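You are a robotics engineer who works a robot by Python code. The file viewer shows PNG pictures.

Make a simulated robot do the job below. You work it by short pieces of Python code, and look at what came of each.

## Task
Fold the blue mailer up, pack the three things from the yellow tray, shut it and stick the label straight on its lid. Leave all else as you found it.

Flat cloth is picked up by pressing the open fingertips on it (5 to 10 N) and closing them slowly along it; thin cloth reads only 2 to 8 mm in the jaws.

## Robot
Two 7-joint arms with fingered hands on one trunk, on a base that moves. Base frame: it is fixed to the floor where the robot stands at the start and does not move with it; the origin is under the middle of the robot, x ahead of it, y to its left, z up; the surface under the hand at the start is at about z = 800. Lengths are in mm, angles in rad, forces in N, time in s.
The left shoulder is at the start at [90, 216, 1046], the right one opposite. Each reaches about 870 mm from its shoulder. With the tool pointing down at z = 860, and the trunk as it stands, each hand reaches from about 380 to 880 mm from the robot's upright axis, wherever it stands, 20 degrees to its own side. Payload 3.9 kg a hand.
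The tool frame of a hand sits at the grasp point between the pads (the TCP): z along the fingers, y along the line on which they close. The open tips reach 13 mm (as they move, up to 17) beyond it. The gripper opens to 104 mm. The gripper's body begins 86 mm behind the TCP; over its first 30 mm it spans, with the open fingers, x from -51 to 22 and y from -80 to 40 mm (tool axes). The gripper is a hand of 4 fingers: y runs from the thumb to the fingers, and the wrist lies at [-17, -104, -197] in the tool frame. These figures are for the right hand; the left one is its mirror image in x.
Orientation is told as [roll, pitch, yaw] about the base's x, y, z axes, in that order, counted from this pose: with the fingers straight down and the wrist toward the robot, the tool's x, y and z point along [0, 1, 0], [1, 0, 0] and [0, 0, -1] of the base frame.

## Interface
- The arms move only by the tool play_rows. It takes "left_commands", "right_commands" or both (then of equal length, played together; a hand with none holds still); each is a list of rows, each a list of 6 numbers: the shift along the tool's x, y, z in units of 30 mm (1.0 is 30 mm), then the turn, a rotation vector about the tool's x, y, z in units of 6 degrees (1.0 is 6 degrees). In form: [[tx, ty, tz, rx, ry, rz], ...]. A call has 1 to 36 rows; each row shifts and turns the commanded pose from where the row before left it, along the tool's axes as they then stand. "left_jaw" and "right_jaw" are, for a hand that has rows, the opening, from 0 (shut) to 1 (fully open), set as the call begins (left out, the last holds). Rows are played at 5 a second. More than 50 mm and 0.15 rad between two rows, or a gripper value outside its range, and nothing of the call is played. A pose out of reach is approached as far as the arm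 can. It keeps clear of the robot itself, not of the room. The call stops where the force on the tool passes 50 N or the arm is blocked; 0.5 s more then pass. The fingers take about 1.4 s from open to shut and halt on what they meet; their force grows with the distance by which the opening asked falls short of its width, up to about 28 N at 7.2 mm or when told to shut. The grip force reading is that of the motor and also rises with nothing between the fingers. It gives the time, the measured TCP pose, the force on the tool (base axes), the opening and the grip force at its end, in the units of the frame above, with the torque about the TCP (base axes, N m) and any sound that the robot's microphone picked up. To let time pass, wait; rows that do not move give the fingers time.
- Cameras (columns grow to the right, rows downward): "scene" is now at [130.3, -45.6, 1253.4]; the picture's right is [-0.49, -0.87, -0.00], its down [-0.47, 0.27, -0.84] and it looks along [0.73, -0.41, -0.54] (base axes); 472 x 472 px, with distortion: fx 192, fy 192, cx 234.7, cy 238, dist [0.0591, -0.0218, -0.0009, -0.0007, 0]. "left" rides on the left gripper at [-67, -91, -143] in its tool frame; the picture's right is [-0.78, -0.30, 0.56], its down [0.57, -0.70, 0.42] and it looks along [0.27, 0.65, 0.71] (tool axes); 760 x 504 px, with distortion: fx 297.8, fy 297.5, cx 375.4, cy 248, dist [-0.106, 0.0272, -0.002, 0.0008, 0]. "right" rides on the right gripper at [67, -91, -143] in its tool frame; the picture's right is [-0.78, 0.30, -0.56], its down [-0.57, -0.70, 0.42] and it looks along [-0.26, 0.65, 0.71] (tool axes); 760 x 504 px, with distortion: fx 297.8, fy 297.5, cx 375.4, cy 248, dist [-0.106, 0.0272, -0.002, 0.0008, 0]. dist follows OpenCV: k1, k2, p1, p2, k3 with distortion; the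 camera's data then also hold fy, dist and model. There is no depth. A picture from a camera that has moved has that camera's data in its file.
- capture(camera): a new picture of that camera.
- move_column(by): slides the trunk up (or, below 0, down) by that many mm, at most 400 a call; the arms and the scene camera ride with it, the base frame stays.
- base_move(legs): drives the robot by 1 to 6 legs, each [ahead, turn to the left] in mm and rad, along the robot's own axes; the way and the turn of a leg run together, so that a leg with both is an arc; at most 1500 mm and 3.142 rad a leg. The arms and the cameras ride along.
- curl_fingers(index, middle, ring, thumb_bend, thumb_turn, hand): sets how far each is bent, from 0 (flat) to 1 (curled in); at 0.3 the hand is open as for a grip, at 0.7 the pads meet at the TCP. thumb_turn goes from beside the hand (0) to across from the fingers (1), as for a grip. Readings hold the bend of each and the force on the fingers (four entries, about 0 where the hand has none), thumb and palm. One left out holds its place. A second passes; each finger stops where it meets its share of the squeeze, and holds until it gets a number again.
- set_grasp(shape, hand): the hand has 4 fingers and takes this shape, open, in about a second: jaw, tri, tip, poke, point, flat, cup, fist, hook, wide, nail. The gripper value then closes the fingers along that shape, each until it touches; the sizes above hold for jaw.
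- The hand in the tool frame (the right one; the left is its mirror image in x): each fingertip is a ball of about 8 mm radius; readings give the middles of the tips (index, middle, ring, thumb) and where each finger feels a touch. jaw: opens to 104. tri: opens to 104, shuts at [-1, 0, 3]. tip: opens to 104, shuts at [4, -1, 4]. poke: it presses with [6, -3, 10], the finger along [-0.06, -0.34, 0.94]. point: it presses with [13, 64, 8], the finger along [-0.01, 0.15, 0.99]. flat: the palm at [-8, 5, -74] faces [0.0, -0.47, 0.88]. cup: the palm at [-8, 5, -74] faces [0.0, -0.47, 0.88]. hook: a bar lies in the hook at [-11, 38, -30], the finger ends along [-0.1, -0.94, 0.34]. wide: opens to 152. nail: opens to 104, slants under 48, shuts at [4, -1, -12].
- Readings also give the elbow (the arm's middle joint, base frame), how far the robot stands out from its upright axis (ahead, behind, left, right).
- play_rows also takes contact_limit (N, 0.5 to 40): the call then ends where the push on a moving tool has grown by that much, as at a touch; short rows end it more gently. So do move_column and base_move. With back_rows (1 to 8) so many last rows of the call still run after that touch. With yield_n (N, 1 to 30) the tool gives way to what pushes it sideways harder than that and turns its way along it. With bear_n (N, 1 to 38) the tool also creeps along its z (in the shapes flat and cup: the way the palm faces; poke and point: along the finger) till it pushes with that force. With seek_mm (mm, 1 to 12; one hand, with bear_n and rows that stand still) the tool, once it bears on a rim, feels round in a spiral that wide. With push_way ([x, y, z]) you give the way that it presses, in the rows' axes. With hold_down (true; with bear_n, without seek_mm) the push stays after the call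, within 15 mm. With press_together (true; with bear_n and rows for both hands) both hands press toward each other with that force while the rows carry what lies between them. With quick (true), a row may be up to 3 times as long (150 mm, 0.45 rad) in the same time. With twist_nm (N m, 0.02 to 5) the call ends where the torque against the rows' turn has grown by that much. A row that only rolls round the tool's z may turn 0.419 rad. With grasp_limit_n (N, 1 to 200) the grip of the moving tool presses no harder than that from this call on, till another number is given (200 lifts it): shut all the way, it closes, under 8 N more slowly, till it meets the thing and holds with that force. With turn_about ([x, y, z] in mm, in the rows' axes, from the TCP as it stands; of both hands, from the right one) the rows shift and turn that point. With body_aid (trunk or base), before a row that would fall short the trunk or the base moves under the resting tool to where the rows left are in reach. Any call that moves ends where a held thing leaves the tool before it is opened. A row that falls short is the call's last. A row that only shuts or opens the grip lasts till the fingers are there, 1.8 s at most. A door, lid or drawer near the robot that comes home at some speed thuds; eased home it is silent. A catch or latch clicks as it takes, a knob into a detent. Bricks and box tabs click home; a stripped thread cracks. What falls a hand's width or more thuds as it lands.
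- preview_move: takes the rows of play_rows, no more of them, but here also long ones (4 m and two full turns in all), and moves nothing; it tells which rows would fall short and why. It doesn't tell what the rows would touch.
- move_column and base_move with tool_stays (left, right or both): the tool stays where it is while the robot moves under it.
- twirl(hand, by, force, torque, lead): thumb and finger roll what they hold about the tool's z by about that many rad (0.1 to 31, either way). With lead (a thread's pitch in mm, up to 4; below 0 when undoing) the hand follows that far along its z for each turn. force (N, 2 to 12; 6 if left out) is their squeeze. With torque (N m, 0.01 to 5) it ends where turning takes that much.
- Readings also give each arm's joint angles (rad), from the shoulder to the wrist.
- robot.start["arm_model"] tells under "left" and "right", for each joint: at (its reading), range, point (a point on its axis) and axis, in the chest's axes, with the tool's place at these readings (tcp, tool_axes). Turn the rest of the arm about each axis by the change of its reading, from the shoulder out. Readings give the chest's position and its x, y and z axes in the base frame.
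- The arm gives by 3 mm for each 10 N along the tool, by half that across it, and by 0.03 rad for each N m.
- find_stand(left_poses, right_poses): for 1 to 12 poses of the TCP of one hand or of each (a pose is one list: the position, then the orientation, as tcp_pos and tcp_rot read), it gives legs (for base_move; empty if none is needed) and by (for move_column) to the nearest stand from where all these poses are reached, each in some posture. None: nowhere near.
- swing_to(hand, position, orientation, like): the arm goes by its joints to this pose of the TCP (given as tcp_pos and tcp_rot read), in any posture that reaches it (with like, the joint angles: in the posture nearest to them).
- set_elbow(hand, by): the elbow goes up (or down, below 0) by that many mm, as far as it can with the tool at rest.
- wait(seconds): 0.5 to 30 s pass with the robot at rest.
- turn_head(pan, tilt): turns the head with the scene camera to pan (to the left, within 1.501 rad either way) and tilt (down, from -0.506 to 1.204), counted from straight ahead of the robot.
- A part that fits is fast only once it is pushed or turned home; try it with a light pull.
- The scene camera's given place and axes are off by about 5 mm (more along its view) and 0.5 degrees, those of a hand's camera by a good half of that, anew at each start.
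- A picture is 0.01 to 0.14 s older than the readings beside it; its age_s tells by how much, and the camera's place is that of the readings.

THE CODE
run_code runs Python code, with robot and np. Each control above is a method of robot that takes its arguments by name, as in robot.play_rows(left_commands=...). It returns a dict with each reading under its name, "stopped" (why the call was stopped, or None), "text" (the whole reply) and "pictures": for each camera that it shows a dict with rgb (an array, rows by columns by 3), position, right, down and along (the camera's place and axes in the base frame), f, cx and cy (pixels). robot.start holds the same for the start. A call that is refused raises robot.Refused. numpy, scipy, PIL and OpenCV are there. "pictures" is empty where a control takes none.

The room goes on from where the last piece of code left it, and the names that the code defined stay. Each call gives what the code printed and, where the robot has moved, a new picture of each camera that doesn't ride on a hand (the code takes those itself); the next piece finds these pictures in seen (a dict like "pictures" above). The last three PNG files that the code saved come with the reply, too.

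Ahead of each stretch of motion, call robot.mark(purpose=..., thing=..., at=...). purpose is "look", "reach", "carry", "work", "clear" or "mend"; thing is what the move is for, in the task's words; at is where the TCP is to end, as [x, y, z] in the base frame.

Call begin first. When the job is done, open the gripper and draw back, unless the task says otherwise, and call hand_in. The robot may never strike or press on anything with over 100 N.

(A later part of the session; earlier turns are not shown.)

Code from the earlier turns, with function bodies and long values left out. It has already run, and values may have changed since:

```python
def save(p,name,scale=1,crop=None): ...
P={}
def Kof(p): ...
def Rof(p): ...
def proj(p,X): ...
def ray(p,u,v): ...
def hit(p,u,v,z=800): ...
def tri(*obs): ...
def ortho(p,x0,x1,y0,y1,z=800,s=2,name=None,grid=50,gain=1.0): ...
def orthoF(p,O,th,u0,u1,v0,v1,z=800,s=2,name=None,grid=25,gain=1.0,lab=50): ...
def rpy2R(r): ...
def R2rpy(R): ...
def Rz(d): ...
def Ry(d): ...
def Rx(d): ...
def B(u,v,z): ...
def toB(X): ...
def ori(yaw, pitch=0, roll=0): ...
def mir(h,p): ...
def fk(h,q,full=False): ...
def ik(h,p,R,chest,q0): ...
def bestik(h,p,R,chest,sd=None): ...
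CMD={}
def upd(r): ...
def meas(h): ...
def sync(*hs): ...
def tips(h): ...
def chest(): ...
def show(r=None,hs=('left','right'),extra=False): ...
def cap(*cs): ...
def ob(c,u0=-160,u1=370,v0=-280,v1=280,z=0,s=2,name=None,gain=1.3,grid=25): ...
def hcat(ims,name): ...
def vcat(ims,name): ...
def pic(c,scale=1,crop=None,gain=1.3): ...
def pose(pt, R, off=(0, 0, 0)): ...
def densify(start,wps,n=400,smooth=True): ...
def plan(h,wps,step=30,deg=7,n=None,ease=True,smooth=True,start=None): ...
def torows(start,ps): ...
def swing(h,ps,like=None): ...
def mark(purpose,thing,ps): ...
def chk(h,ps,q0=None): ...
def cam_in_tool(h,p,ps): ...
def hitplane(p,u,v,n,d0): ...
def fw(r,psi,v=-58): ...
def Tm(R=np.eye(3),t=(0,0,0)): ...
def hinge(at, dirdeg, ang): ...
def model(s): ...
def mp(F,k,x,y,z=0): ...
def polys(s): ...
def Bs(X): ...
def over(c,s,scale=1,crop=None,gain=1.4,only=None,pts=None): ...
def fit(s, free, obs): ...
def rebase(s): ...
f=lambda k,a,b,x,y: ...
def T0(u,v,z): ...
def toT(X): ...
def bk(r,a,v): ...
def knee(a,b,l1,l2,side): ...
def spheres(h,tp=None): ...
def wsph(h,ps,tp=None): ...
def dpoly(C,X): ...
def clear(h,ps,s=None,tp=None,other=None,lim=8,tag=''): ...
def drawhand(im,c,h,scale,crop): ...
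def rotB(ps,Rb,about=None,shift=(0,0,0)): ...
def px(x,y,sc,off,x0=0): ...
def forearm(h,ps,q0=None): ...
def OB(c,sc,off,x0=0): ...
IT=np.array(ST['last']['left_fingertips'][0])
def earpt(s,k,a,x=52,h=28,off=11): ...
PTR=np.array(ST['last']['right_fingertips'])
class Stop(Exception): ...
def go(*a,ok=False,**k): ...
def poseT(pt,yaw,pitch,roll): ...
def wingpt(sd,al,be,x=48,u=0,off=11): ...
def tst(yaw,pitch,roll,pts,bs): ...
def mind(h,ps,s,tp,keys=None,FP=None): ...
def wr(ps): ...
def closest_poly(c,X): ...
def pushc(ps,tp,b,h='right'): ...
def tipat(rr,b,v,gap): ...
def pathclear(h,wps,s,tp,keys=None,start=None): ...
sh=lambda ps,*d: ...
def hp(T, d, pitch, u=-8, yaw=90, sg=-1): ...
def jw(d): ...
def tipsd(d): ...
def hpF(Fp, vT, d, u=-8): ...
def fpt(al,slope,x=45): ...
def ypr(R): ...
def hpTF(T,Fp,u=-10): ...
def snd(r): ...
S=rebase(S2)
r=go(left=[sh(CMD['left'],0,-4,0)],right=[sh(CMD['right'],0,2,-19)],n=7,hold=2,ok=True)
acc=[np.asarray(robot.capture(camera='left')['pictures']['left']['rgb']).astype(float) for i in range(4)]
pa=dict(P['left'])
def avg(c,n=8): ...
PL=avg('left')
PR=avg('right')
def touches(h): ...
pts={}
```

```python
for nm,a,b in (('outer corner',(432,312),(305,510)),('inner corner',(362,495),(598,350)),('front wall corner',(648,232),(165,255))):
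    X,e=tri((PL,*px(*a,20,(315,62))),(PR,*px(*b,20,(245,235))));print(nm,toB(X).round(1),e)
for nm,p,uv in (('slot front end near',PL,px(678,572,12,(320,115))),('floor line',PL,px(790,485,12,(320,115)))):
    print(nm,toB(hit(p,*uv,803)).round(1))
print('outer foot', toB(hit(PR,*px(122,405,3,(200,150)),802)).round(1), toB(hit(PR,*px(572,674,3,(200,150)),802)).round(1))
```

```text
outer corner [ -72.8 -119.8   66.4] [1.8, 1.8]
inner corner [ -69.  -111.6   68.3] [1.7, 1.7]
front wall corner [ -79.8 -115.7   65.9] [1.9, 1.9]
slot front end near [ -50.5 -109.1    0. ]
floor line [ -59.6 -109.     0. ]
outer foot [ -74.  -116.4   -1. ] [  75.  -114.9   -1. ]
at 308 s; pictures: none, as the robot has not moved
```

```python
hcat([pic(PL,20,(280,200,330,245),3.4)],'a.png');hcat([pic(PL,20,(340,148,390,193),3.6)],'b.png')
# brightness profiles across the wall foot, in mm along v at z=0
from scipy.ndimage import map_coordinates
def prof(p,u,vs):
    uv=proj(p,Bs(np.array([[u,v,0] for v in vs])));im=np.asarray(p['rgb'],float)
    return np.stack([map_coordinates(im[...,c],[uv[:,1],uv[:,0]],order=3) for c in range(3)],1)
vs=np.arange(-106,-118,-0.5)
for u in (-60,-56,-49,-48,-44,-40,-35,26,28,31):
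    print(u,' '.join('%3d'%x for x in prof(PL,u,vs).mean(1)))
print('v  ',' '.join('%3d'%(x%10*10 if False else -x*2%100) for x in vs))
```

```text
-60  50  49  48  47  46  46  44  40  32  25  22  22  21  18  14  11   8   7   7   7   7   7   9  11
-56  52  52  51  50  50  49  48  45  40  37  35  35  36  33  25  16  11   9  10  10  10  10  11  12
-49  55  55  56  59  58  48  30  12   3   2   2   2   2   4   6   9  11  11  11  12  12  13  13  13
-48  58  57  57  60  60  51  32  14   4   2   3   5   6   8   9  10  11  11  11  12  13  13  13  13
-44  58  57  58  60  57  42  21   8  14  35  56  55  33  12   6   9  11  12  12  12  12  13  13  13
-40  49  49  50  49  44  34  21  15  21  36  43  37  24  13   9   8   9  10  11  11  11  11  12  13
-35  23  23  23  22  18  11   5   7  20  35  40  30  16   7   5   6   8   8   9   9   9   9  10  10
26  31  29  28  28  27  26  26  26  26  23  18  14  12  12  12  13  13  13  13  13  13  13  13  13
28  34  30  24  20  15  12  10  10  11  11  10  10  11  12  12  12  12  13  13  14  14  14  15  15
31  40  34  24  14   8   8   8   8   7   8   9  12  13  14  14  14  14  14  14  14  14  14  14  14
v    12  13  14  15  16  17  18  19  20  21  22  23  24  25  26  27  28  29  30  31  32  33  34  35
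at 308 s; pictures: a.png, b.png
```

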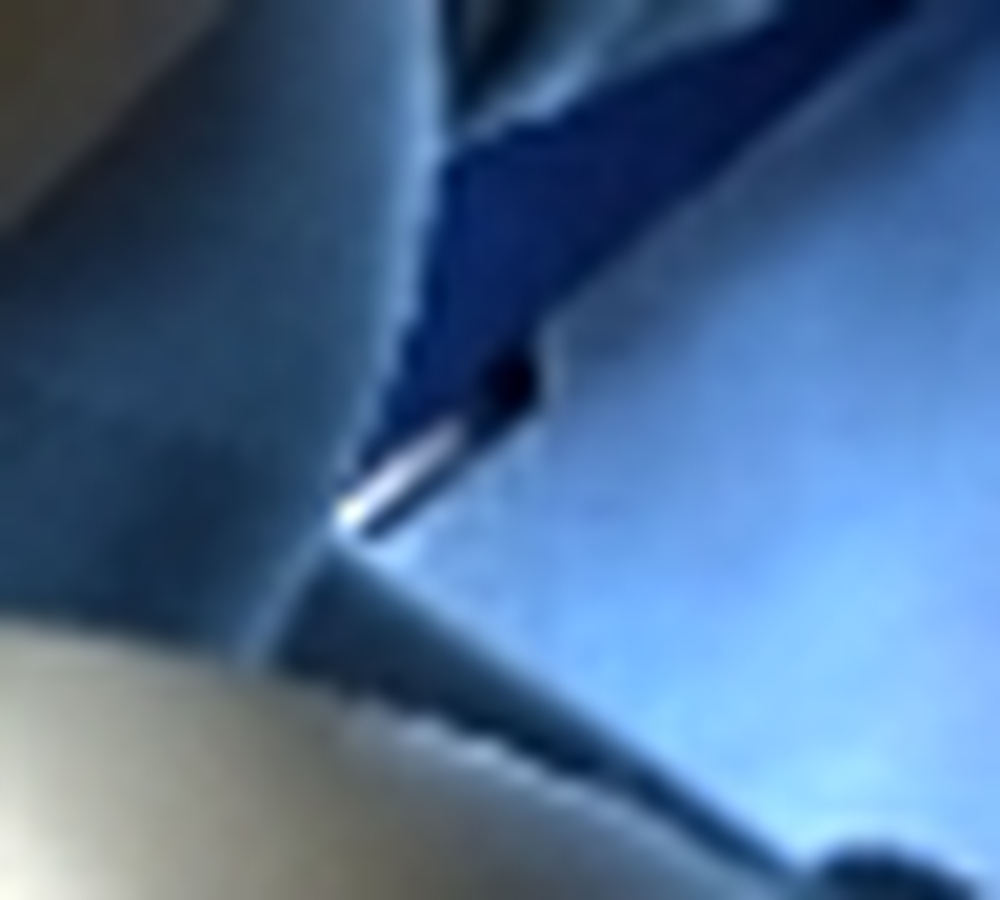

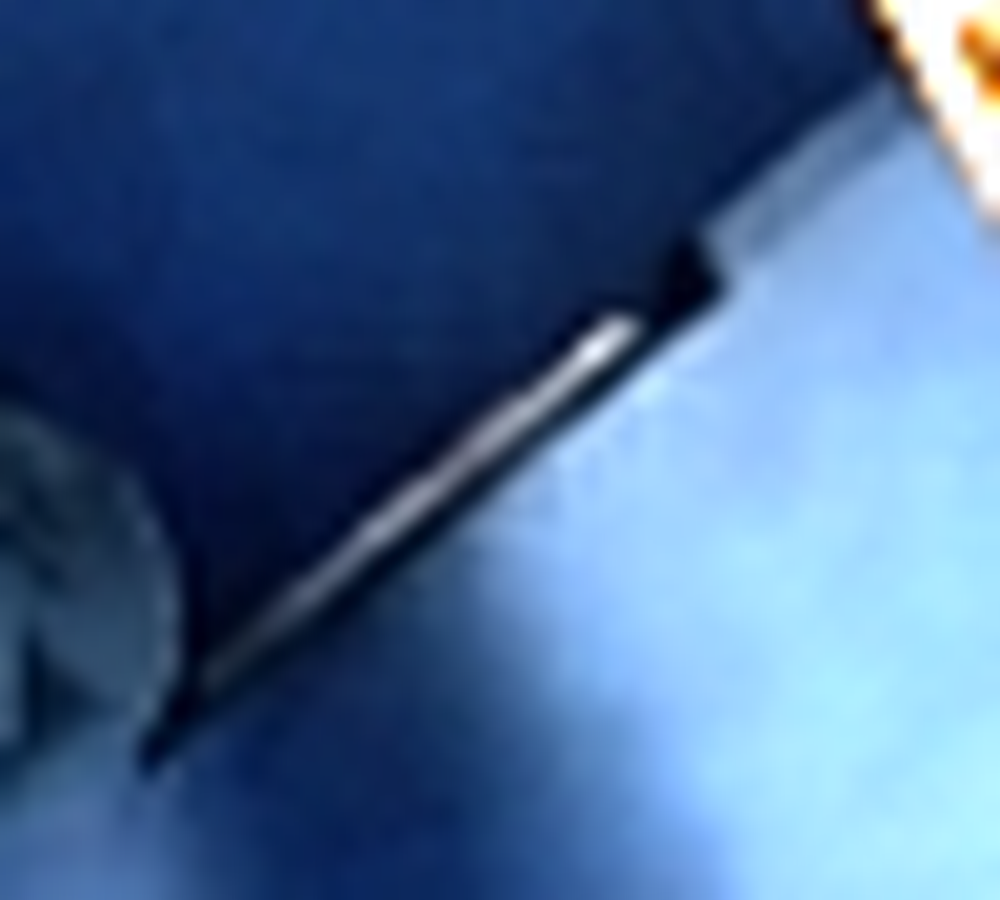

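```python
r=go(left=[sh(CMD['left'],0,-2,-4)],right=[sh(CMD['right'],0,-1,-2)],n=3,hold=8,ok=True);snd(r)
print(touches('left'),touches('right'))
PL=avg('left')
for u in (-56,-49,-44,-40):
    print(u,' '.join('%3d'%x for x in prof(PL,u,vs).mean(1)))
```

```text
t 310.6 stopped: None
   left_mean force : [2.3, 10.14, 4.34]
   left_touch : [[-12.1, 101.7, -19.7], None, None, None]
   right_mean force : [-1.98, -10.56, 41.91]
   right_touch : [None, None, None, [1.5, -2.0, 7.0]]
   left joints allow a turn about the tool's z of : [1.745, -1.571]
   right joints allow a turn about the tool's z of : [1.92, -1.92]
left tcpB [-18.5  -6.   12.7] err [-2.2 -0.3  3. ] 0.8deg F [0.7 9.9 4.3] w 53.0 ff [10.2, 0.0, 0.1, 0.0, 0.0, 0.0] q [ 0.7   0.4  -0.85  1.9   0.77 -1.45  0.01]
   tips [[-25.6, -102.8, 17.3], [-10.5, 1.5, 52.6], [5.2, 5.3, 59.2], [-25.3, -34.7, 26.8]] elbow [-125.  384.  114.]
right tcpB [  -3.9 -109.6   79.7] err [-0.4 -0.5 20.7] 1.3deg F [  0.2 -10.9  41.8] w 0.0 ff [0.0, 0.0, 0.0, 0.1, 71.1, 0.1] q [ 0.82  0.96 -0.62  1.8   1.73 -1.5  -0.99]
   tips [[-10.3, -104.4, 74.6], [7.6, -109.0, 78.3], [24.9, -109.5, 83.5], [-2.8, -110.8, 79.0]] elbow [-327. -302.  226.]
SOUND: []
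[array([ -20.6, -110.3,   14.8]), None, None, None] [None, None, None, array([  -5.1, -112.2,   72.8])]
-56  52  52  51  50  50  50  49  47  41  36  32  31  31  31  29  23  15  10   9  10  11  11  12  12
-49  55  55  56  57  59  58  47  27   9   2   2   2   2   2   4   7   9  11  12  12  12  12  12  12
-44  55  55  55  56  58  56  43  23  10  13  29  44  43  27  12   7   9  11  11  11  11  12  12  12
-40  47  46  47  50  49  43  32  19  11  15  27  37  36  25  14   8   7   8   9  10  10  10  10  11
at 311 s; pictures: scene
```

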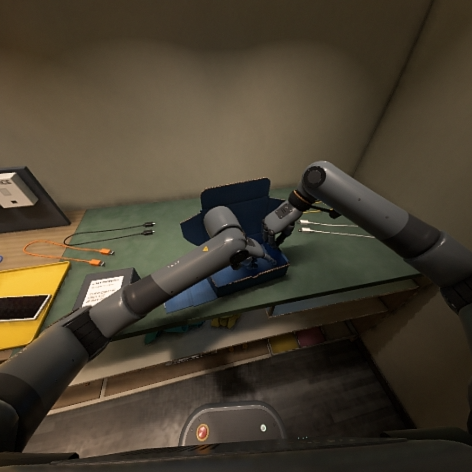

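```python
import linecache
ks=[k for k in linecache.cache if k.startswith('code')]
print(ks[-75:])
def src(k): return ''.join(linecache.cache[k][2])
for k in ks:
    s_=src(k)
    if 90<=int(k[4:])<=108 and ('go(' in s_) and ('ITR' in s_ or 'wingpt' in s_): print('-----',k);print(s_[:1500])
```

```text
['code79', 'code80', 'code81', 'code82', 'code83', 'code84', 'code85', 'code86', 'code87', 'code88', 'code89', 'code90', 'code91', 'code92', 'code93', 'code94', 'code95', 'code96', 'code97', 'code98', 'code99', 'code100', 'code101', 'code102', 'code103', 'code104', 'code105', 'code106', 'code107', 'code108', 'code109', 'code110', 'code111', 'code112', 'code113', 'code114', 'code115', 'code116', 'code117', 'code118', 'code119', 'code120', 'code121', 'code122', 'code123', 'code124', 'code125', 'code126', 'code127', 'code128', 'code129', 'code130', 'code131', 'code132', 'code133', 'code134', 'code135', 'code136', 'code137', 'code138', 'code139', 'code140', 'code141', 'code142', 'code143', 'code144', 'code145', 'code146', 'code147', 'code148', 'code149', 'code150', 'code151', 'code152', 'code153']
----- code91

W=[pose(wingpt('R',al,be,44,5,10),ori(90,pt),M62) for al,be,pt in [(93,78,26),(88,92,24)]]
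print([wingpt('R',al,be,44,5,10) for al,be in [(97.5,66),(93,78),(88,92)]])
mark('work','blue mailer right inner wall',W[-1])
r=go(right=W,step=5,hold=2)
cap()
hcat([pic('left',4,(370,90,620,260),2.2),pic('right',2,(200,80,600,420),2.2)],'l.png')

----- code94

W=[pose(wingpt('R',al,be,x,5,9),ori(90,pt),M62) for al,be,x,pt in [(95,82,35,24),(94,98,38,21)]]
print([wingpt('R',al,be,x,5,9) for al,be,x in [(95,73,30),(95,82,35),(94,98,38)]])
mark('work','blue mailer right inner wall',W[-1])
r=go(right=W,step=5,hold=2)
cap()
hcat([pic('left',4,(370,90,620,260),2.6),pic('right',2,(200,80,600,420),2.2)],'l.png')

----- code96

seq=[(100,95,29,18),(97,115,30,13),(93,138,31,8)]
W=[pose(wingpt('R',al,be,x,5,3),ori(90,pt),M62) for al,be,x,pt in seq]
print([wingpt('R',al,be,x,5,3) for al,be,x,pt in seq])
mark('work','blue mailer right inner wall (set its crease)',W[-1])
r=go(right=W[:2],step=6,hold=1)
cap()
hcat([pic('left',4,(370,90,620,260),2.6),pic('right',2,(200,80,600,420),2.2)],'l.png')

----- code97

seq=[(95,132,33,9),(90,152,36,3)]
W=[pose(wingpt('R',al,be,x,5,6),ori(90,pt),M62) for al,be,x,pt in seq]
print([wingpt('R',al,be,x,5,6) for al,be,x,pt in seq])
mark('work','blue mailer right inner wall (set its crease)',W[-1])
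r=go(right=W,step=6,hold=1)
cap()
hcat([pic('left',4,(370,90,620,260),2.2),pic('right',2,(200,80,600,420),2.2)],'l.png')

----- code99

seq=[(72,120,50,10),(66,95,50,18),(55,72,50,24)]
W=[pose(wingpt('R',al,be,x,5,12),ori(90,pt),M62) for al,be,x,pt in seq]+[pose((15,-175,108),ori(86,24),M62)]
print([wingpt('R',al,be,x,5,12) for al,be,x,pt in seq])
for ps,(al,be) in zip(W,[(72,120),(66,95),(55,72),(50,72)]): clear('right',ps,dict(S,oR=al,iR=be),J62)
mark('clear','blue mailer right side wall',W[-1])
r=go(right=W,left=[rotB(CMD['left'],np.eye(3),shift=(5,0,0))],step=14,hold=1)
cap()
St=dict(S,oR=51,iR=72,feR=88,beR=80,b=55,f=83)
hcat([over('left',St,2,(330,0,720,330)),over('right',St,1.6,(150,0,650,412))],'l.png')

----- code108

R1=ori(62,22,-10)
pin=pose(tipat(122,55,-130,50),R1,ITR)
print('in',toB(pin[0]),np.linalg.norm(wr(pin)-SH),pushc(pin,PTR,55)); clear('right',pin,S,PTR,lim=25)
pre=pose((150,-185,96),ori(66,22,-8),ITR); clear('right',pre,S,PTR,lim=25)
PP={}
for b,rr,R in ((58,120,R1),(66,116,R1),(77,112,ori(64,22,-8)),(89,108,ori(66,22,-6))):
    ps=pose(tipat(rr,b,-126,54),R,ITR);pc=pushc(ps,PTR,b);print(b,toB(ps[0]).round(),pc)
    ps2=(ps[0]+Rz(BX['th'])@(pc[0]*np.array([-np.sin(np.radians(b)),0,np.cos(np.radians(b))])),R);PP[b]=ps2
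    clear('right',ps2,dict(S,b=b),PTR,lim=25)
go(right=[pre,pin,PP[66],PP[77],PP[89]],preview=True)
at 311 s; pictures: none, as the robot has not moved
```

```python
cap()
o2=OB('right',1,(0,0))
S.update(v=-4.5); S=rebase(S); S.update(oR=90,iR=180,b=90,f=83,feR=90,beR=90)
def hpL(T,d,pitch,u=-8,yaw=-90,roll=0):
    return pose((u,T[0],T[1]),ori(yaw,pitch,roll),(0,-d/2,3))
print('dispenser corners in box frame',[toB(T0(*p)).round() for p in [(-80,319,70),(24,319,70),(-115,340,70)]] if 'T0' in globals() else '')
for shv in (0,-50):
  for T,d,p in (((170,45),116,52),((136,55),68,52),((127,45),68,30),((119,12),30,3)):
    ps=sh(hpL(T,d,p),0,shv,0); clear('left',ps,None,tipsd(d),lim=45,tag=f'{shv}'); forearm('left',ps)
hcat([over('scene',S,4,(50,150,330,340),1.6)],'a.png')
```

```text
frame {'O': array([ 544.3, -302.4,  803. ]), 'th': -7.799999999999999}
dispenser corners in box frame [array([-57., 328.,  70.]), array([ 46., 312.,  70.]), array([-88., 354.,  70.])]
0 left [ -8. 137.  93.] ['table:thumb 40', 'dispenser:wrist 16']
   forearm ik err 0 disp -2 wrist [  9. 356. 131.]
   forearm now err 0 disp 5 wrist [  9. 356. 131.]
0 left [ -8. 117.  84.] ['dispenser:wrist 7']
   forearm ik err 0 disp -10 wrist [  9. 337. 122.]
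   forearm now err 0 disp 0 wrist [  9. 337. 122.]
0 left [-8. 99. 65.] ['table:thumb 40']
   forearm ik err 0 disp 38 wrist [  9. 288. 183.]
   forearm now err 0 disp 24 wrist [  9. 288. 183.]
0 left [ -8. 104.  16.] ['table:thumb 7']
   forearm ik err 0 disp 68 wrist [  9. 219. 207.]
   forearm now err 0 disp 29 wrist [  9. 219. 207.]
-50 left [-8. 87. 93.] ['table:thumb 40', 'dispenser:wrist 17']
   forearm ik err 0 disp -5 wrist [  9. 306. 131.]
   forearm now err 0 disp 5 wrist [  9. 306. 131.]
-50 left [-8. 67. 84.] ['dispenser:wrist 15']
   forearm ik err 0 disp -13 wrist [  9. 287. 122.]
   forearm now err 0 disp 0 wrist [  9. 287. 122.]
-50 left [-8. 49. 65.] ['table:thumb 40']
   forearm ik err 0 disp 31 wrist [  9. 238. 183.]
   forearm now err 0 disp 23 wrist [  9. 238. 183.]
-50 left [-8. 54. 16.] ['table:thumb 7']
   forearm ik err 0 disp 63 wrist [  9. 169. 207.]
   forearm now err 0 disp 28 wrist [  9. 169. 207.]
at 311 s; pictures: a.png
```

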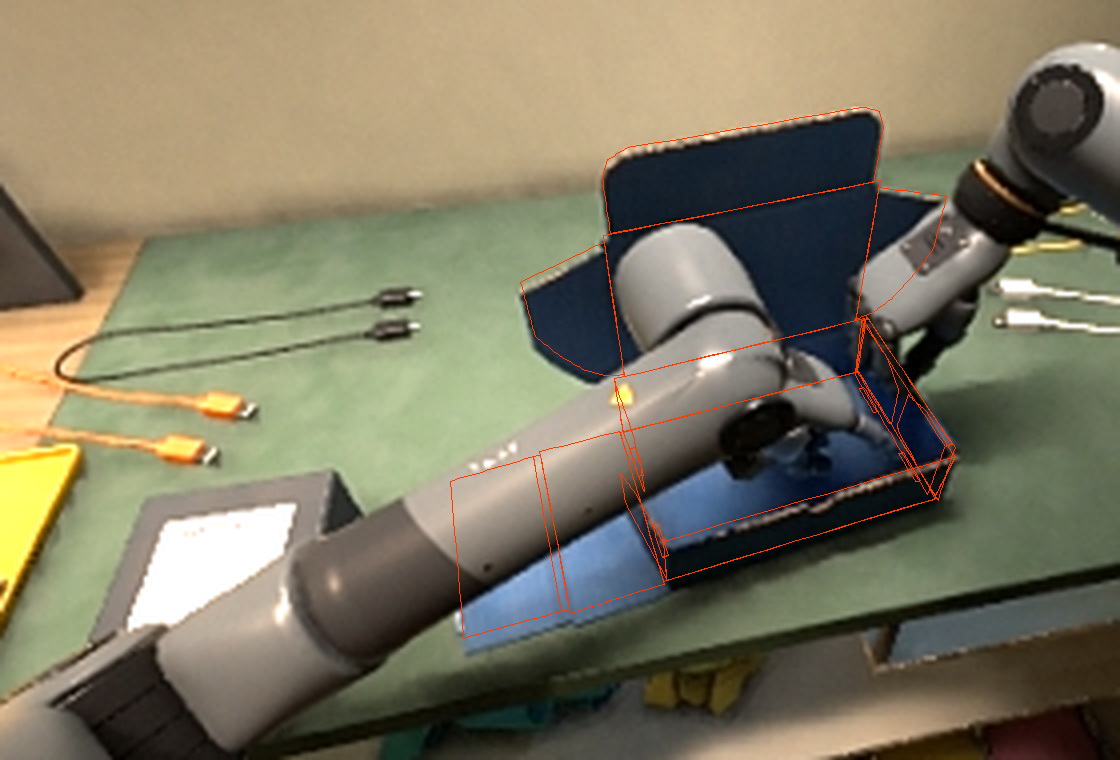

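```python
mark('clear','right side wall of the blue mailer',sh(meas('right'),0,0,105))
go(left=[sh(CMD['left'],2,20,8)],right=[sh(CMD['right'],0,0,27)],n=4,quiet=True)
r=upd(robot.move_column(by=100));sync('left','right');show(r);snd(r)
cap();hcat([over('scene',S,4,(70,170,350,360),1.6)],'a.png');hcat([over('left',S,1.6,None,2.0,only=['base','oL','iL','f'])],'b.png');hcat([over('right',S,1.6,None,1.8,only=['base','oL','iL','f','oR'])],'c.png')
```

```text
t 314.4 stopped: None
left tcpB [-15.   17.3 116.3] err [0. 0. 0.] 0.0deg F [-0.   0.8 -0.2] w 57.0 ff [0.0, 0.1, 0.0, 0.1, 0.1, 0.0] q [ 0.68  0.44 -0.82  1.96  0.79 -1.48 -0.  ]
   tips [[-23.6, -83.7, 123.0], [-6.8, 24.3, 156.3], [9.0, 27.9, 162.9], [-21.9, -11.5, 130.0]] elbow [-126.  400.  217.]
right tcpB [  -4.4 -104.4  183.2] err [0. 0. 0.] 0.0deg F [ 0.3 -0.6  0.9] w 0.0 ff [0.0, 0.0, 0.0, 0.1, 0.1, 0.0] q [ 0.83  0.96 -0.62  1.8   1.76 -1.52 -0.98]
   tips [[-10.9, -99.1, 178.4], [7.1, -103.6, 181.6], [24.5, -104.2, 186.4], [-4.5, -104.7, 182.0]] elbow [-325. -293.  326.]
SOUND: []
at 314 s; pictures: scene, a.png, b.png, c.png
```

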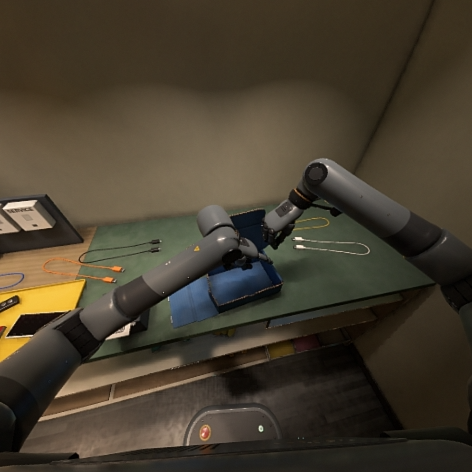

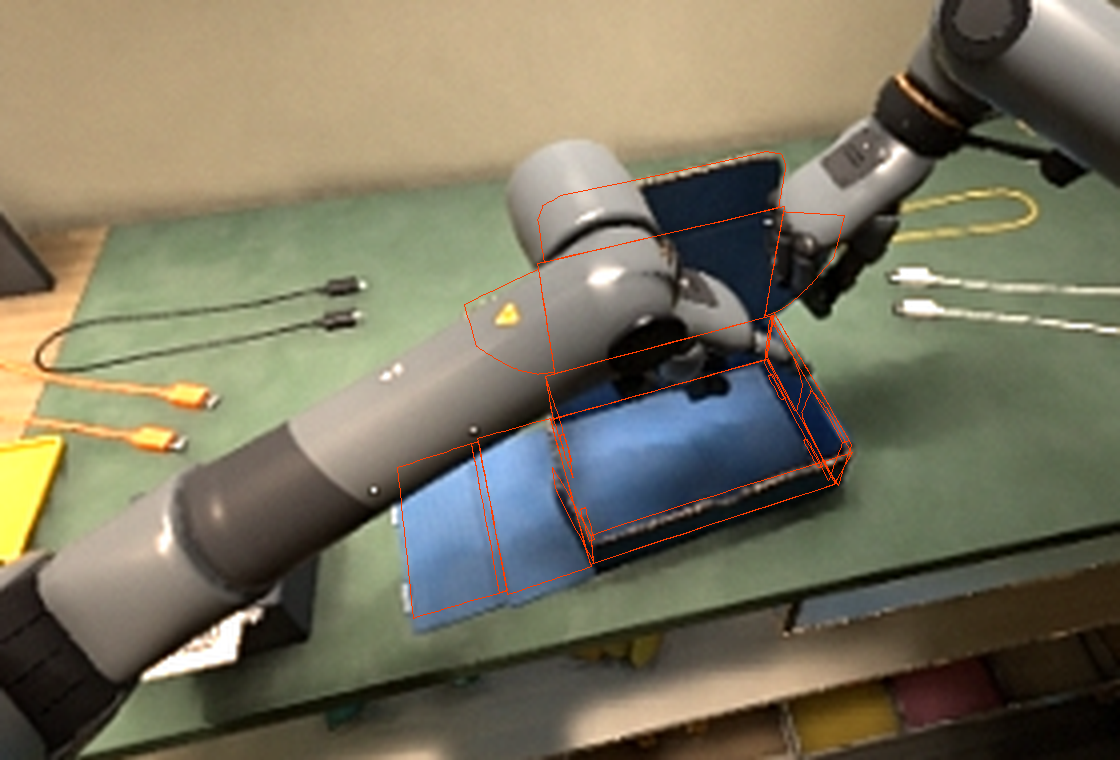

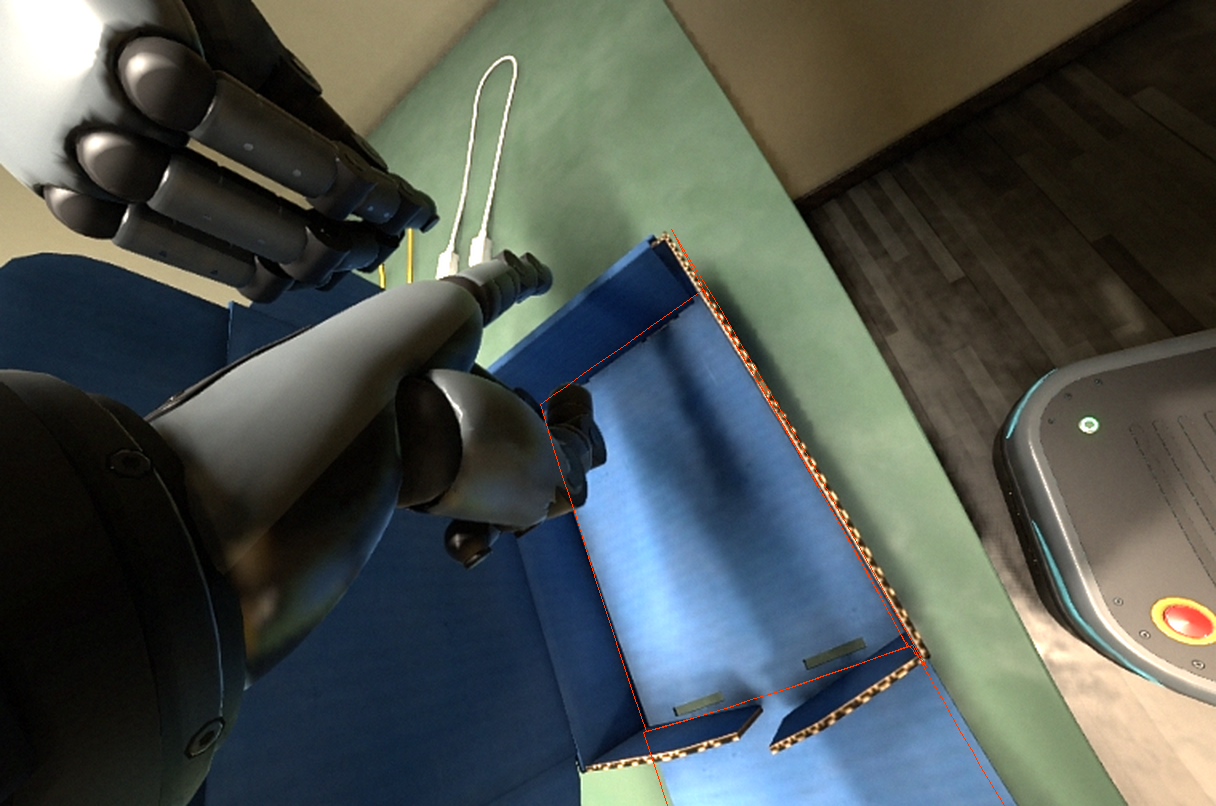

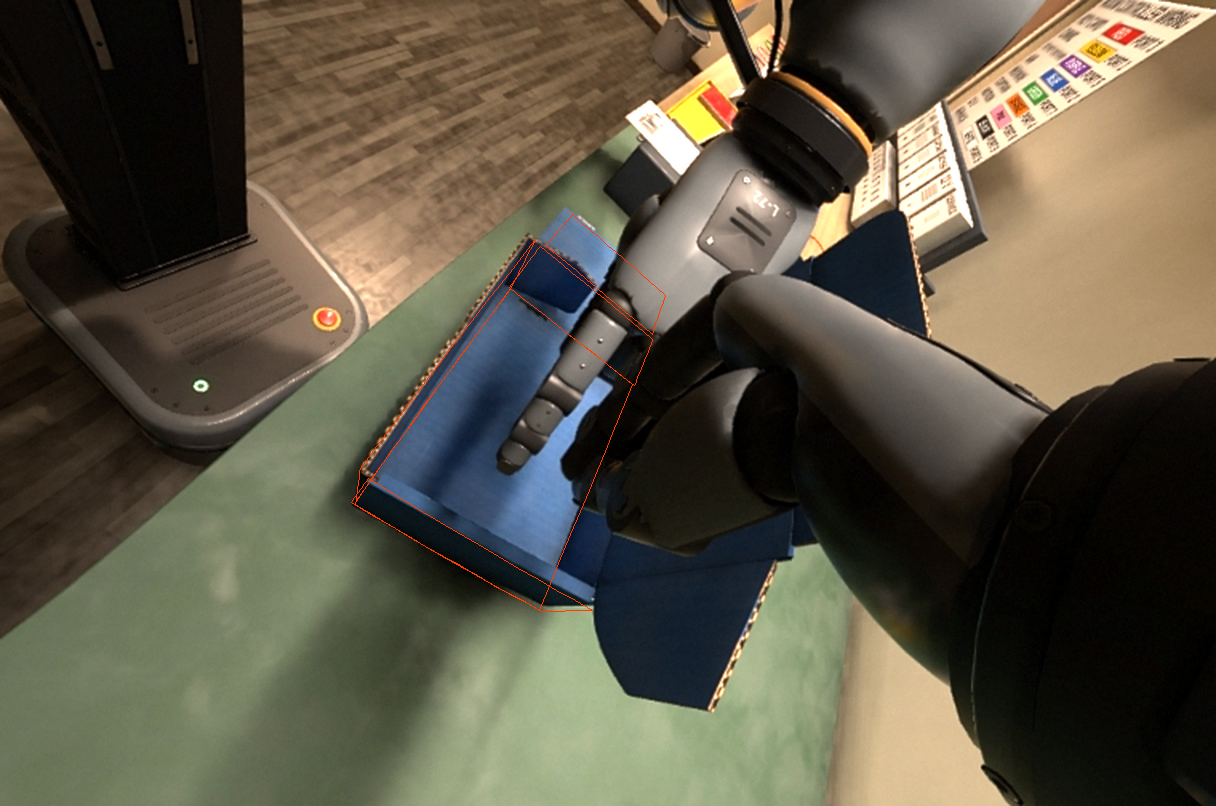

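```python
PL=avg('left')
hcat([pic(PL,6,(400,370,600,490),2.6)],'a.png')
def profuv(p,pts):
    uv=proj(p,Bs(np.array(pts,float)));im=np.asarray(p['rgb'],float)
    return np.stack([map_coordinates(im[...,c],[uv[:,1],uv[:,0]],order=3) for c in range(3)],1)
vs2=np.arange(100,115,0.5)
for u in (-45,-35,35,45): print(u,' '.join('%3d'%x for x in profuv(PL,[[u,v,0] for v in vs2])[:,2]))
print(toB(PL['position']))
SH=np.array([-435,-61,433.])
RF=ori(9,6,24); pinR=pose((-74.5,0,46),RF); upR=sh(pinR,0,-18,52)
RLp=ori(-22,-6); lw0=pose((-108,232,12),RLp,IT); lw1=pose((-62,222,8),RLp,IT)
lmid1=pose((-40,60,150),ori(-62,-8,2),IT); lmid2=pose((-104,200,70),ori(-32,-6),IT)
pathclear('left',[lmid1,lmid2,lw0],S,PTR)
for ps in (lmid1,lmid2,lw0,lw1): clear('left',ps,None,PTR,lim=50); forearm('left',ps)
rmid=pose((-45,-70,150),ori(48,2,12))
pathclear('right',[rmid,upR,pinR],S,tipsd(58))
go(left=[lmid1,lmid2,lw0,lw1],right=[rmid,upR,pinR],preview=True)
```

```text
-45  58  58  58  58  58  55  40  26  24  23  23  23  24  25  25  23  25  32  35  36  35  34  33  31  29  29  28  27  28  25
-35  63  62  61  61  60  57  49  39  32  28  28  29  27  27  27  24  29  39  41  41  40  40  39  38  36  36  36  34  32  30
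35  99  97  97  95  93  92  90  87  85  82  72  58  51  48  46  46  48  51  50  46  53  65  68  67  66  68  62  42  29  31
45  97  96  95  95  94  93  92  90  91  92  85  71  57  50  48  47  48  49  49  48  52  61  71  76  75  64  47  35  34  37
[-97.7  73.1 266.1]
{'table': (6, '', 35)}
 left [-70. 155. 140.] []
   forearm ik err 0 disp 165 wrist [-97. 227. 350.]
   forearm now err 0 disp 118 wrist [-97. 227. 350.]
 left [-178.  266.   56.] []
   forearm ik err 34 disp 202 wrist [-224.  287.  251.]
   forearm now err 34 disp 118 wrist [-224.  287.  251.]
 left [-192.  285.   -2.] ['table:index2 6']
   forearm ik err 5 disp 196 wrist [-262.  327.  201.]
   forearm now err 5 disp 118 wrist [-262.  327.  201.]
 left [-146.  275.   -6.] ['table:index2 2', 'dispenser:palm 41']
   forearm ik err 0 disp 159 wrist [-217.  321.  200.]
   forearm now err 0 disp 118 wrist [-217.  321.  200.]
{'f': (11, 'thumb', 24)}
17 rows: left hand would fall short: row 8, 9, 10, 11, 12, 13, 14 (row 8: the arm would meet the robot's body; short by 10.0 mm and 0.035 rad; another posture of the arm reaches the last pose; with body_aid the robot looks for a place from which the rows are in reach)
left fingertips at the last pose, as now bent (base frame): [[514.0, -75.0, 814.0], [434.0, 3.0, 836.0], [441.0, 19.0, 842.0], [455.0, -33.0, 814.0]]
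right fingertips at the last pose, as now bent (base frame): [[476.0, -284.0, 850.0], [472.0, -301.0, 844.0], [472.0, -319.0, 840.0], [471.0, -291.0, 849.0]]
at 314 s; pictures: scene, a.png
```

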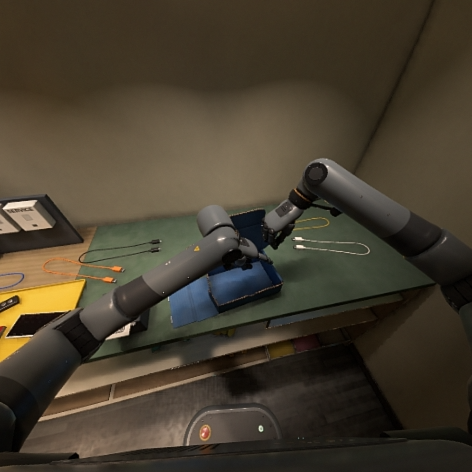

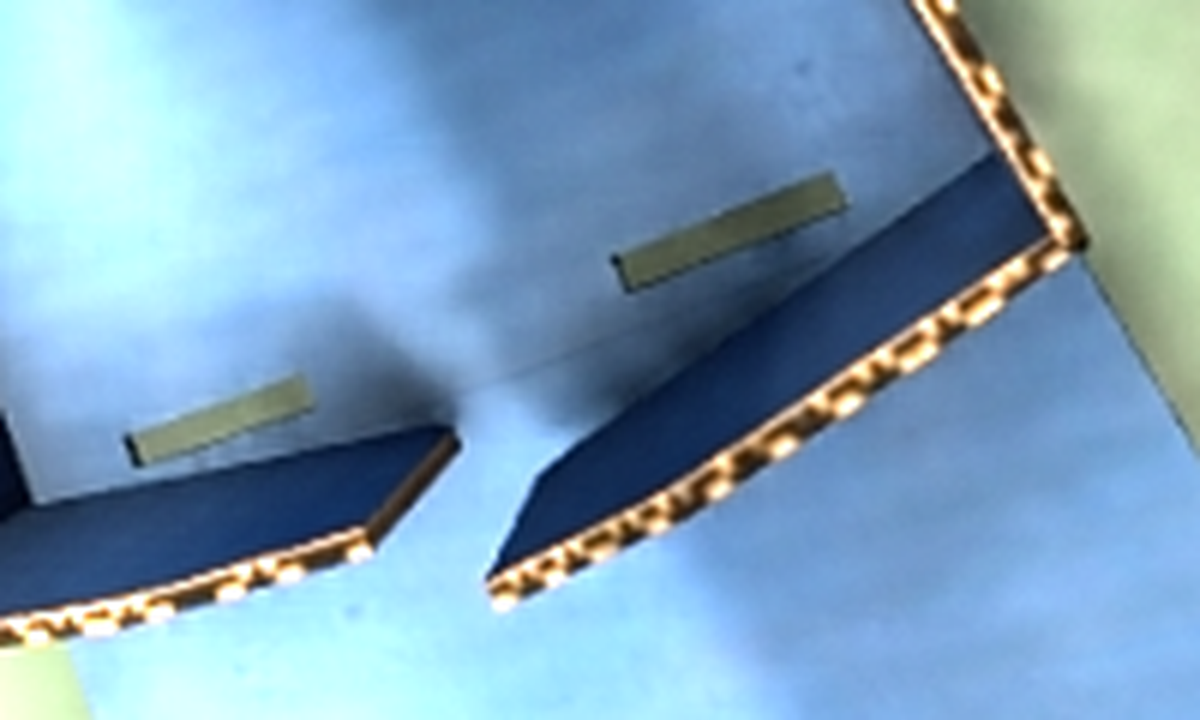

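```python
o=OB('left',6,(400,370)); o2=OB('left',1.6,(0,0)); o3=OB('right',1.6,(0,0))
obs=[o('base',-55,107,840,190),o('base',-25,107,620,274),o('base',25,107,306,391),o('base',55,107,131,451),o('f',67.5,-110.5,1072,242),o2('f',67.5,110.5,668,236),o3('oR',0,-75.5,353,501),o3('iL',66.5,69,566,208),o3('f',67.5,110.5,365,469),o3('f',67.5,-110.5,530,237),o('feL',70,50,500,598),o('beL',70,-50,360,548)]
F,_=model(S)
for c,k,a,b,x,y in obs: print(k,a,b,(proj(P[c],Bs(mp(F,k,a,b)))[0]-[x,y]).round(1))
S2=fit(dict(S),['u','v','yaw','f','feL','beL'],obs); S=rebase(S2)
pinR=pose((-76,0,46),RF); upR=sh(pinR,0,-20,52)
lwait=pose((-35,165,85),ori(-76,-8),IT); lmid1=pose((-28,30,135),ori(-80,-9,2),IT)
pathclear('left',[lmid1,lwait],S,PTR); forearm('left',lwait); clear('left',lwait,S,PTR,lim=40)
rmid=pose((-45,-70,150),ori(48,2,12))
PLl=plan('left',[lmid1,lwait],n=19);PLr=plan('right',[rmid,upR,pinR],n=19)
print(len(PLl),len(PLr))
for a,b in list(zip(PLl,PLr))[::2]: clear('right',b,None,tipsd(58),other=(a,PTR),lim=20)
r=go(left=[lmid1,lwait],right=[rmid,upR,pinR],preview=True)
```

```text
base -55 107 [-1.1  3.1]
base -25 107 [-0.9  2.1]
base 25 107 [-3.3  1. ]
base 55 107 [-3.5  0.2]
f 67.5 -110.5 [0.5 6.5]
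f 67.5 110.5 [ 2.1 -3.8]
oR 0 -75.5 [-1.1  0.9]
iL 66.5 69 [4.3 4.3]
f 67.5 110.5 [-2.9 -0.1]
f 67.5 -110.5 [3.7 1.5]
feL 70 50 [-5.3  4.1]
beL 70 -50 [ -9.9 -13.3]
{'u': -0.9, 'v': -0.1, 'yaw': 1.2, 'f': 84.0, 'feL': 78.3, 'beL': 84.3} res [ 1.9  0.   2.3  0.   0.   0.4 -0.2  0.4  2.2  1.9 -1.2 -3.3 -0.8  3.   1.2  2.4 -1.4  3.3  1.9  1.2 -2.   1.3 -0.4  0.1]
frame {'O': array([ 543.4, -302.4,  803. ]), 'th': -6.599999999999999}
{}
   forearm ik err 0 disp 165 wrist [-44. 342. 283.]
   forearm now err 0 disp 118 wrist [-44. 342. 283.]
 left [-42. 265.  74.] ['feL:index2 39']
19 19
 right [  -8. -103.  182.] ['otherhand index2-index1 3']
 right [-17. -97. 176.] ['otherhand index2-index1 9']
 right [-28. -88. 168.] ['otherhand index2-index1 23']
 right [-38. -78. 158.] []
 right [-47. -67. 147.] []
 right [-58. -55. 137.] []
 right [-68. -42. 124.] []
 right [-75. -26. 107.] []
 right [-77.  -9.  71.] []
 right [-76.   0.  46.] []
16 rows: every row is in reach
left fingertips at the last pose, as now bent (base frame): [[527.0, -137.0, 890.0], [541.0, -27.0, 917.0], [559.0, -22.0, 923.0], [526.0, -64.0, 893.0]]
right fingertips at the last pose, as now bent (base frame): [[474.0, -285.0, 850.0], [470.0, -302.0, 844.0], [469.0, -321.0, 840.0], [468.0, -293.0, 849.0]]
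at 314 s; pictures: scene
```

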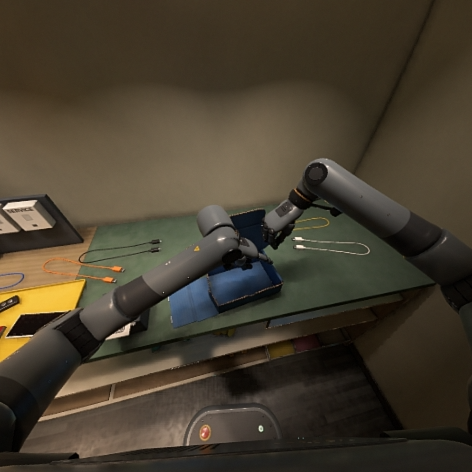

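```python
mark('reach','front wall of the blue mailer',pinR)
PLl=plan('left',[lmid1,lwait],step=30); PLr=[CMD['right']]*2+plan('right',[rmid,upR,pinR],step=26,deg=7.5)
PLl=PLl+[PLl[-1]]*(len(PLr)-len(PLl))
go(left=PLl[:2],right=PLr[:2],raw=True,quiet=True) if False else None
r=go(left=PLl,right=PLr,raw=True,right_jaw=0.36)
r=go(right=[pinR],right_jaw=0.0)
cap();PL=avg('left')
hcat([over(PL,S,1.6,None,2.0,only=['base','oL','iL','f'])],'b.png');hcat([over('right',S,1.6,None,1.8,only=['base','oL','iL','f','oR'])],'c.png')
```

```text
t 318.5 stopped: None
   left joints allow a turn about the tool's z of : [3.491, -2.269]
   right joints allow a turn about the tool's z of : [1.571, -0.524]
left tcpB [-43.4 264.5  74.7] err [-1.3 -0.1  0.4] 0.3deg F [-0.   0.4 -0.4] w 55.8 ff [0.0, 0.0, 0.0, 0.0, 0.1, 0.1] q [-0.1   0.93 -0.3   2.43  0.96 -1.32 -0.22]
   tips [[-36.8, 164.8, 85.0], [-34.2, 274.5, 113.8], [-18.8, 280.8, 119.3], [-45.1, 235.7, 89.9]] elbow [-272.  605.  229.]
right tcpB [-76.   -0.1  44.8] err [ 0.  -0.1 -1.2] 0.1deg F [ 0.9 -0.5 -0.3] w 36.0 ff [0.0, 0.0, 0.0, 0.1, 0.0, 0.0] q [ 0.04  0.92 -0.7   2.26  0.61 -0.74  0.67]
   tips [[-51.6, 13.4, 47.6], [-48.7, -5.3, 39.5], [-43.6, -25.1, 35.3], [-103.7, -3.0, 38.8]] elbow [-502. -254.  223.]
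t 320.2 stopped: None
   left_mean force : [0.1, -0.27, 0.18]
   right_mean force : [0.12, 0.18, 0.06]
   right_touch : [[8.1, 1.7, 5.0], [-10.7, -1.0, 3.2], [-28.8, -2.5, 1.2], [0.7, -2.8, 1.5]]
   right joints allow a turn about the tool's z of : [1.571, -0.524]
right tcpB [-75.8  -0.3  44.4] err [ 0.2 -0.3 -1.6] 0.1deg F [ 1.1  0.2 -0.3] w 0.1 ff [11.8, 2.2, 1.8, 0.2, 15.9, 0.1] q [ 0.04  0.92 -0.7   2.26  0.6  -0.74  0.67]
   tips [[-70.6, 8.4, 44.9], [-67.5, -8.0, 37.3], [-68.4, -26.6, 31.9], [-83.1, -0.2, 40.5]] elbow [-503. -254.  220.]
at 320 s; pictures: scene, b.png, c.png
```

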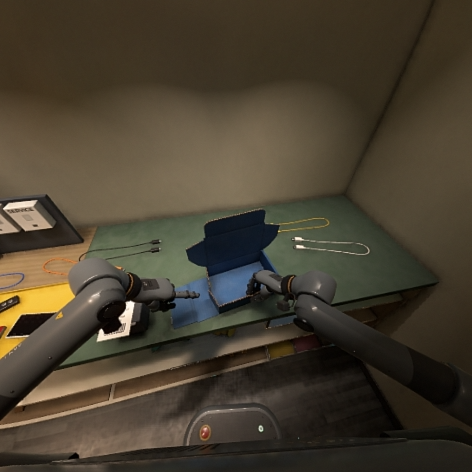

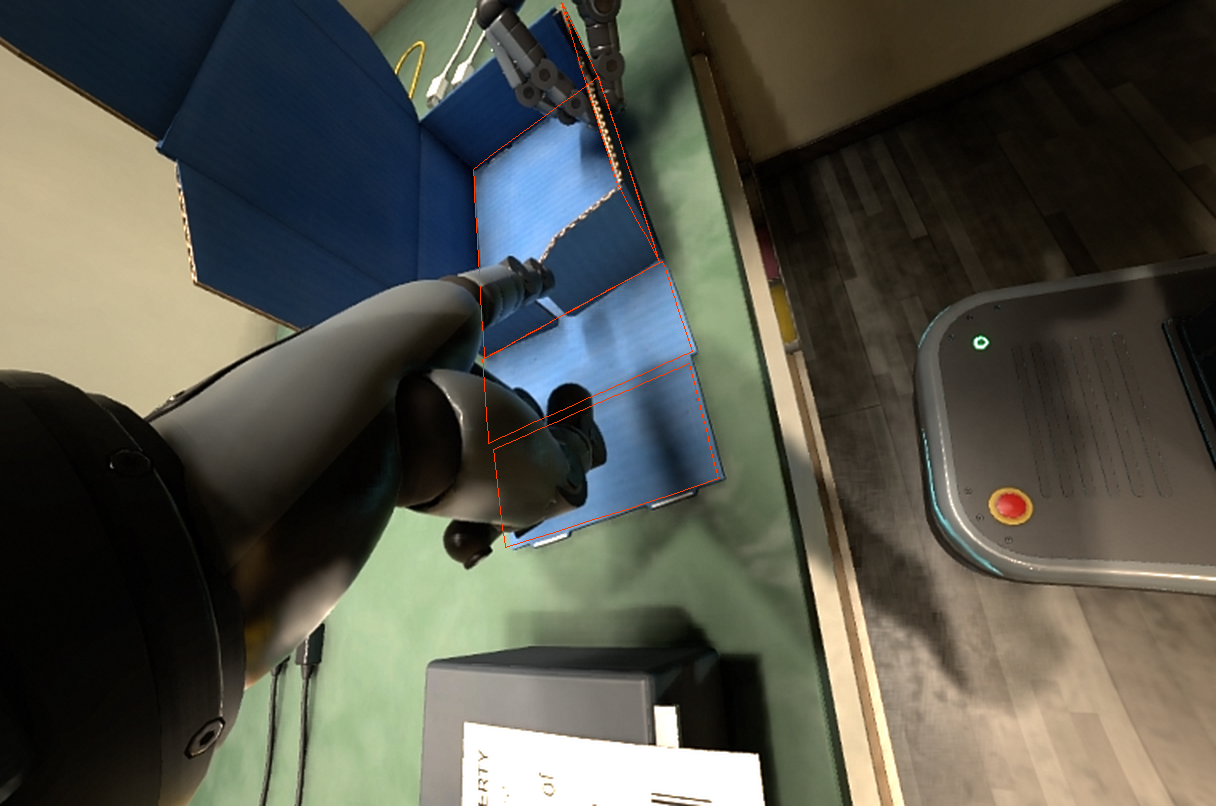

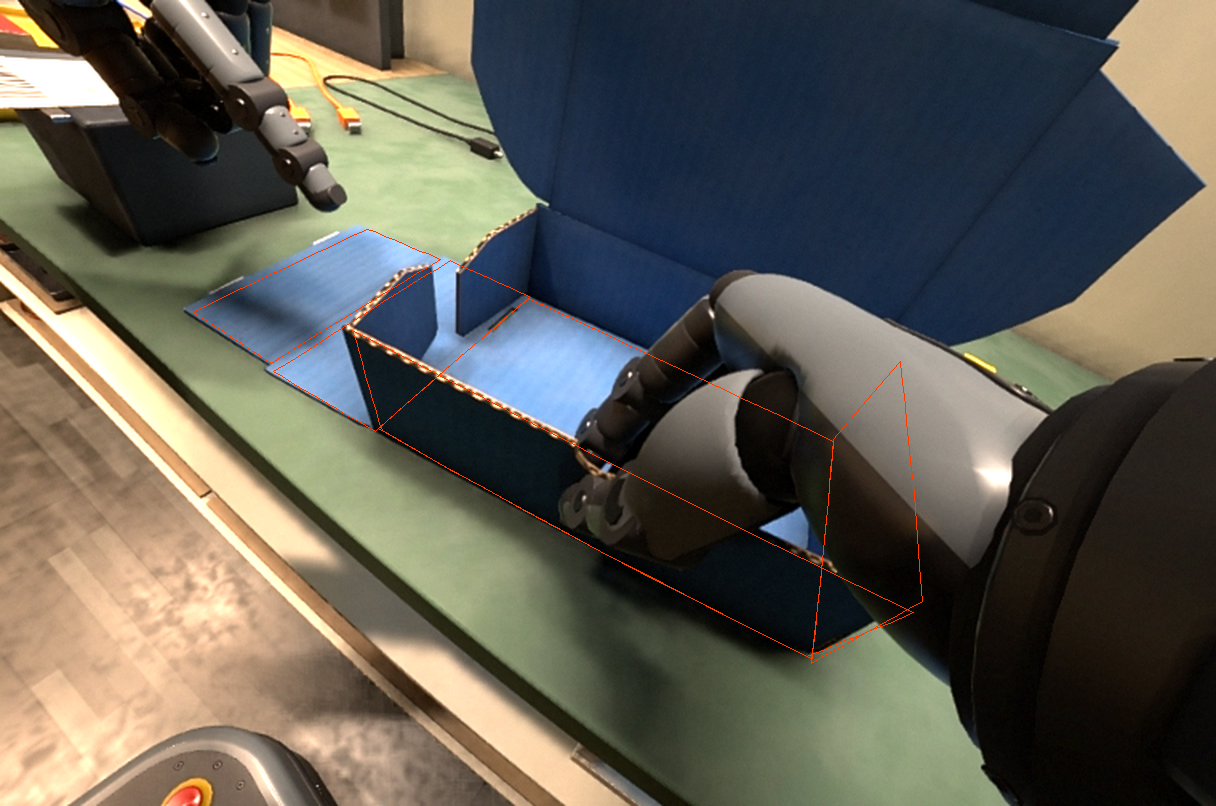

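```python
PDISP=PL
hcat([pic(PL,14,(390,280,470,335),2.2)],'a.png');hcat([pic(PL,14,(305,315,385,355),2.2)],'b.png')
vs3=np.arange(249,264,0.5)
for u in (-62,-42,-36,-15,36,42,60): print('%3d'%u,' '.join('%3d'%x for x in profuv(PL,[[u,v,0] for v in vs3])[:,2]))
for u in (-42,-36,36,42): print('%3d'%u,' '.join('%3d'%x for x in profuv(PL,[[u,v,0] for v in vs3])[:,0]))
print(toB(PL['position']))
```

```text
-62  53  52  52  52  52  51  50  49  48  48  46  39  26  21  26  31  31  32  32  33  33  34  35  36  36  36  36  36  35  34
-42  39  39  39  39  38  38  38  37  37  36  36  36  33  31  43  65  72  52  22   9  16  23  25  25  25  26  27  27  27  26
-36  54  54  54  54  54  54  53  53  53  52  51  50  45  41  51  75  91  77  39  19  24  30  32  32  32  32  32  31  31  32
-15  76  76  76  76  76  75  75  74  73  73  74  74  63  44  35  39  43  43  41  40  40  40  41  41  42  43  44  44  44  44
 36 101 102 103 104 104 103 103 103 103 102 102 102 100  95  89  97 129 168 178 132  66  38  44  55  60  60  60  59  60  61
 42 103 104 104 105 105 105 105 104 104 104 103 103 101  96  93 102 137 176 172 126  71  38  39  53  58  58  58  58  58  59
 60  44  58  78 100 119 128 128 126 125 124 123 123 122 114  96  73  59  64  76  78  75  74  74  75  77  78  78  79  80  80
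-42  21  21  22  22  21  21  21  21  21  21  21  21  21  23  41  68  77  58  27  13  19  27  30  30  31  32  32  32  32  32
-36  30  30  30  30  31  31  31  31  31  30  30  30  27  28  44  74  95  82  44  23  28  35  37  38  38  38  38  37  37  38
 36  54  54  55  57  58  58  58  59  59  59  59  59  60  58  59  77 121 169 184 141  75  45  51  62  68  69  68  67  68  69
 42  58  57  57  57  58  58  59  59  59  59  59  59  59  59  63  81 127 175 177 132  77  44  45  59  65  66  66  66  66  67
[-126.1  316.4  227. ]
at 320 s; pictures: a.png, b.png
```

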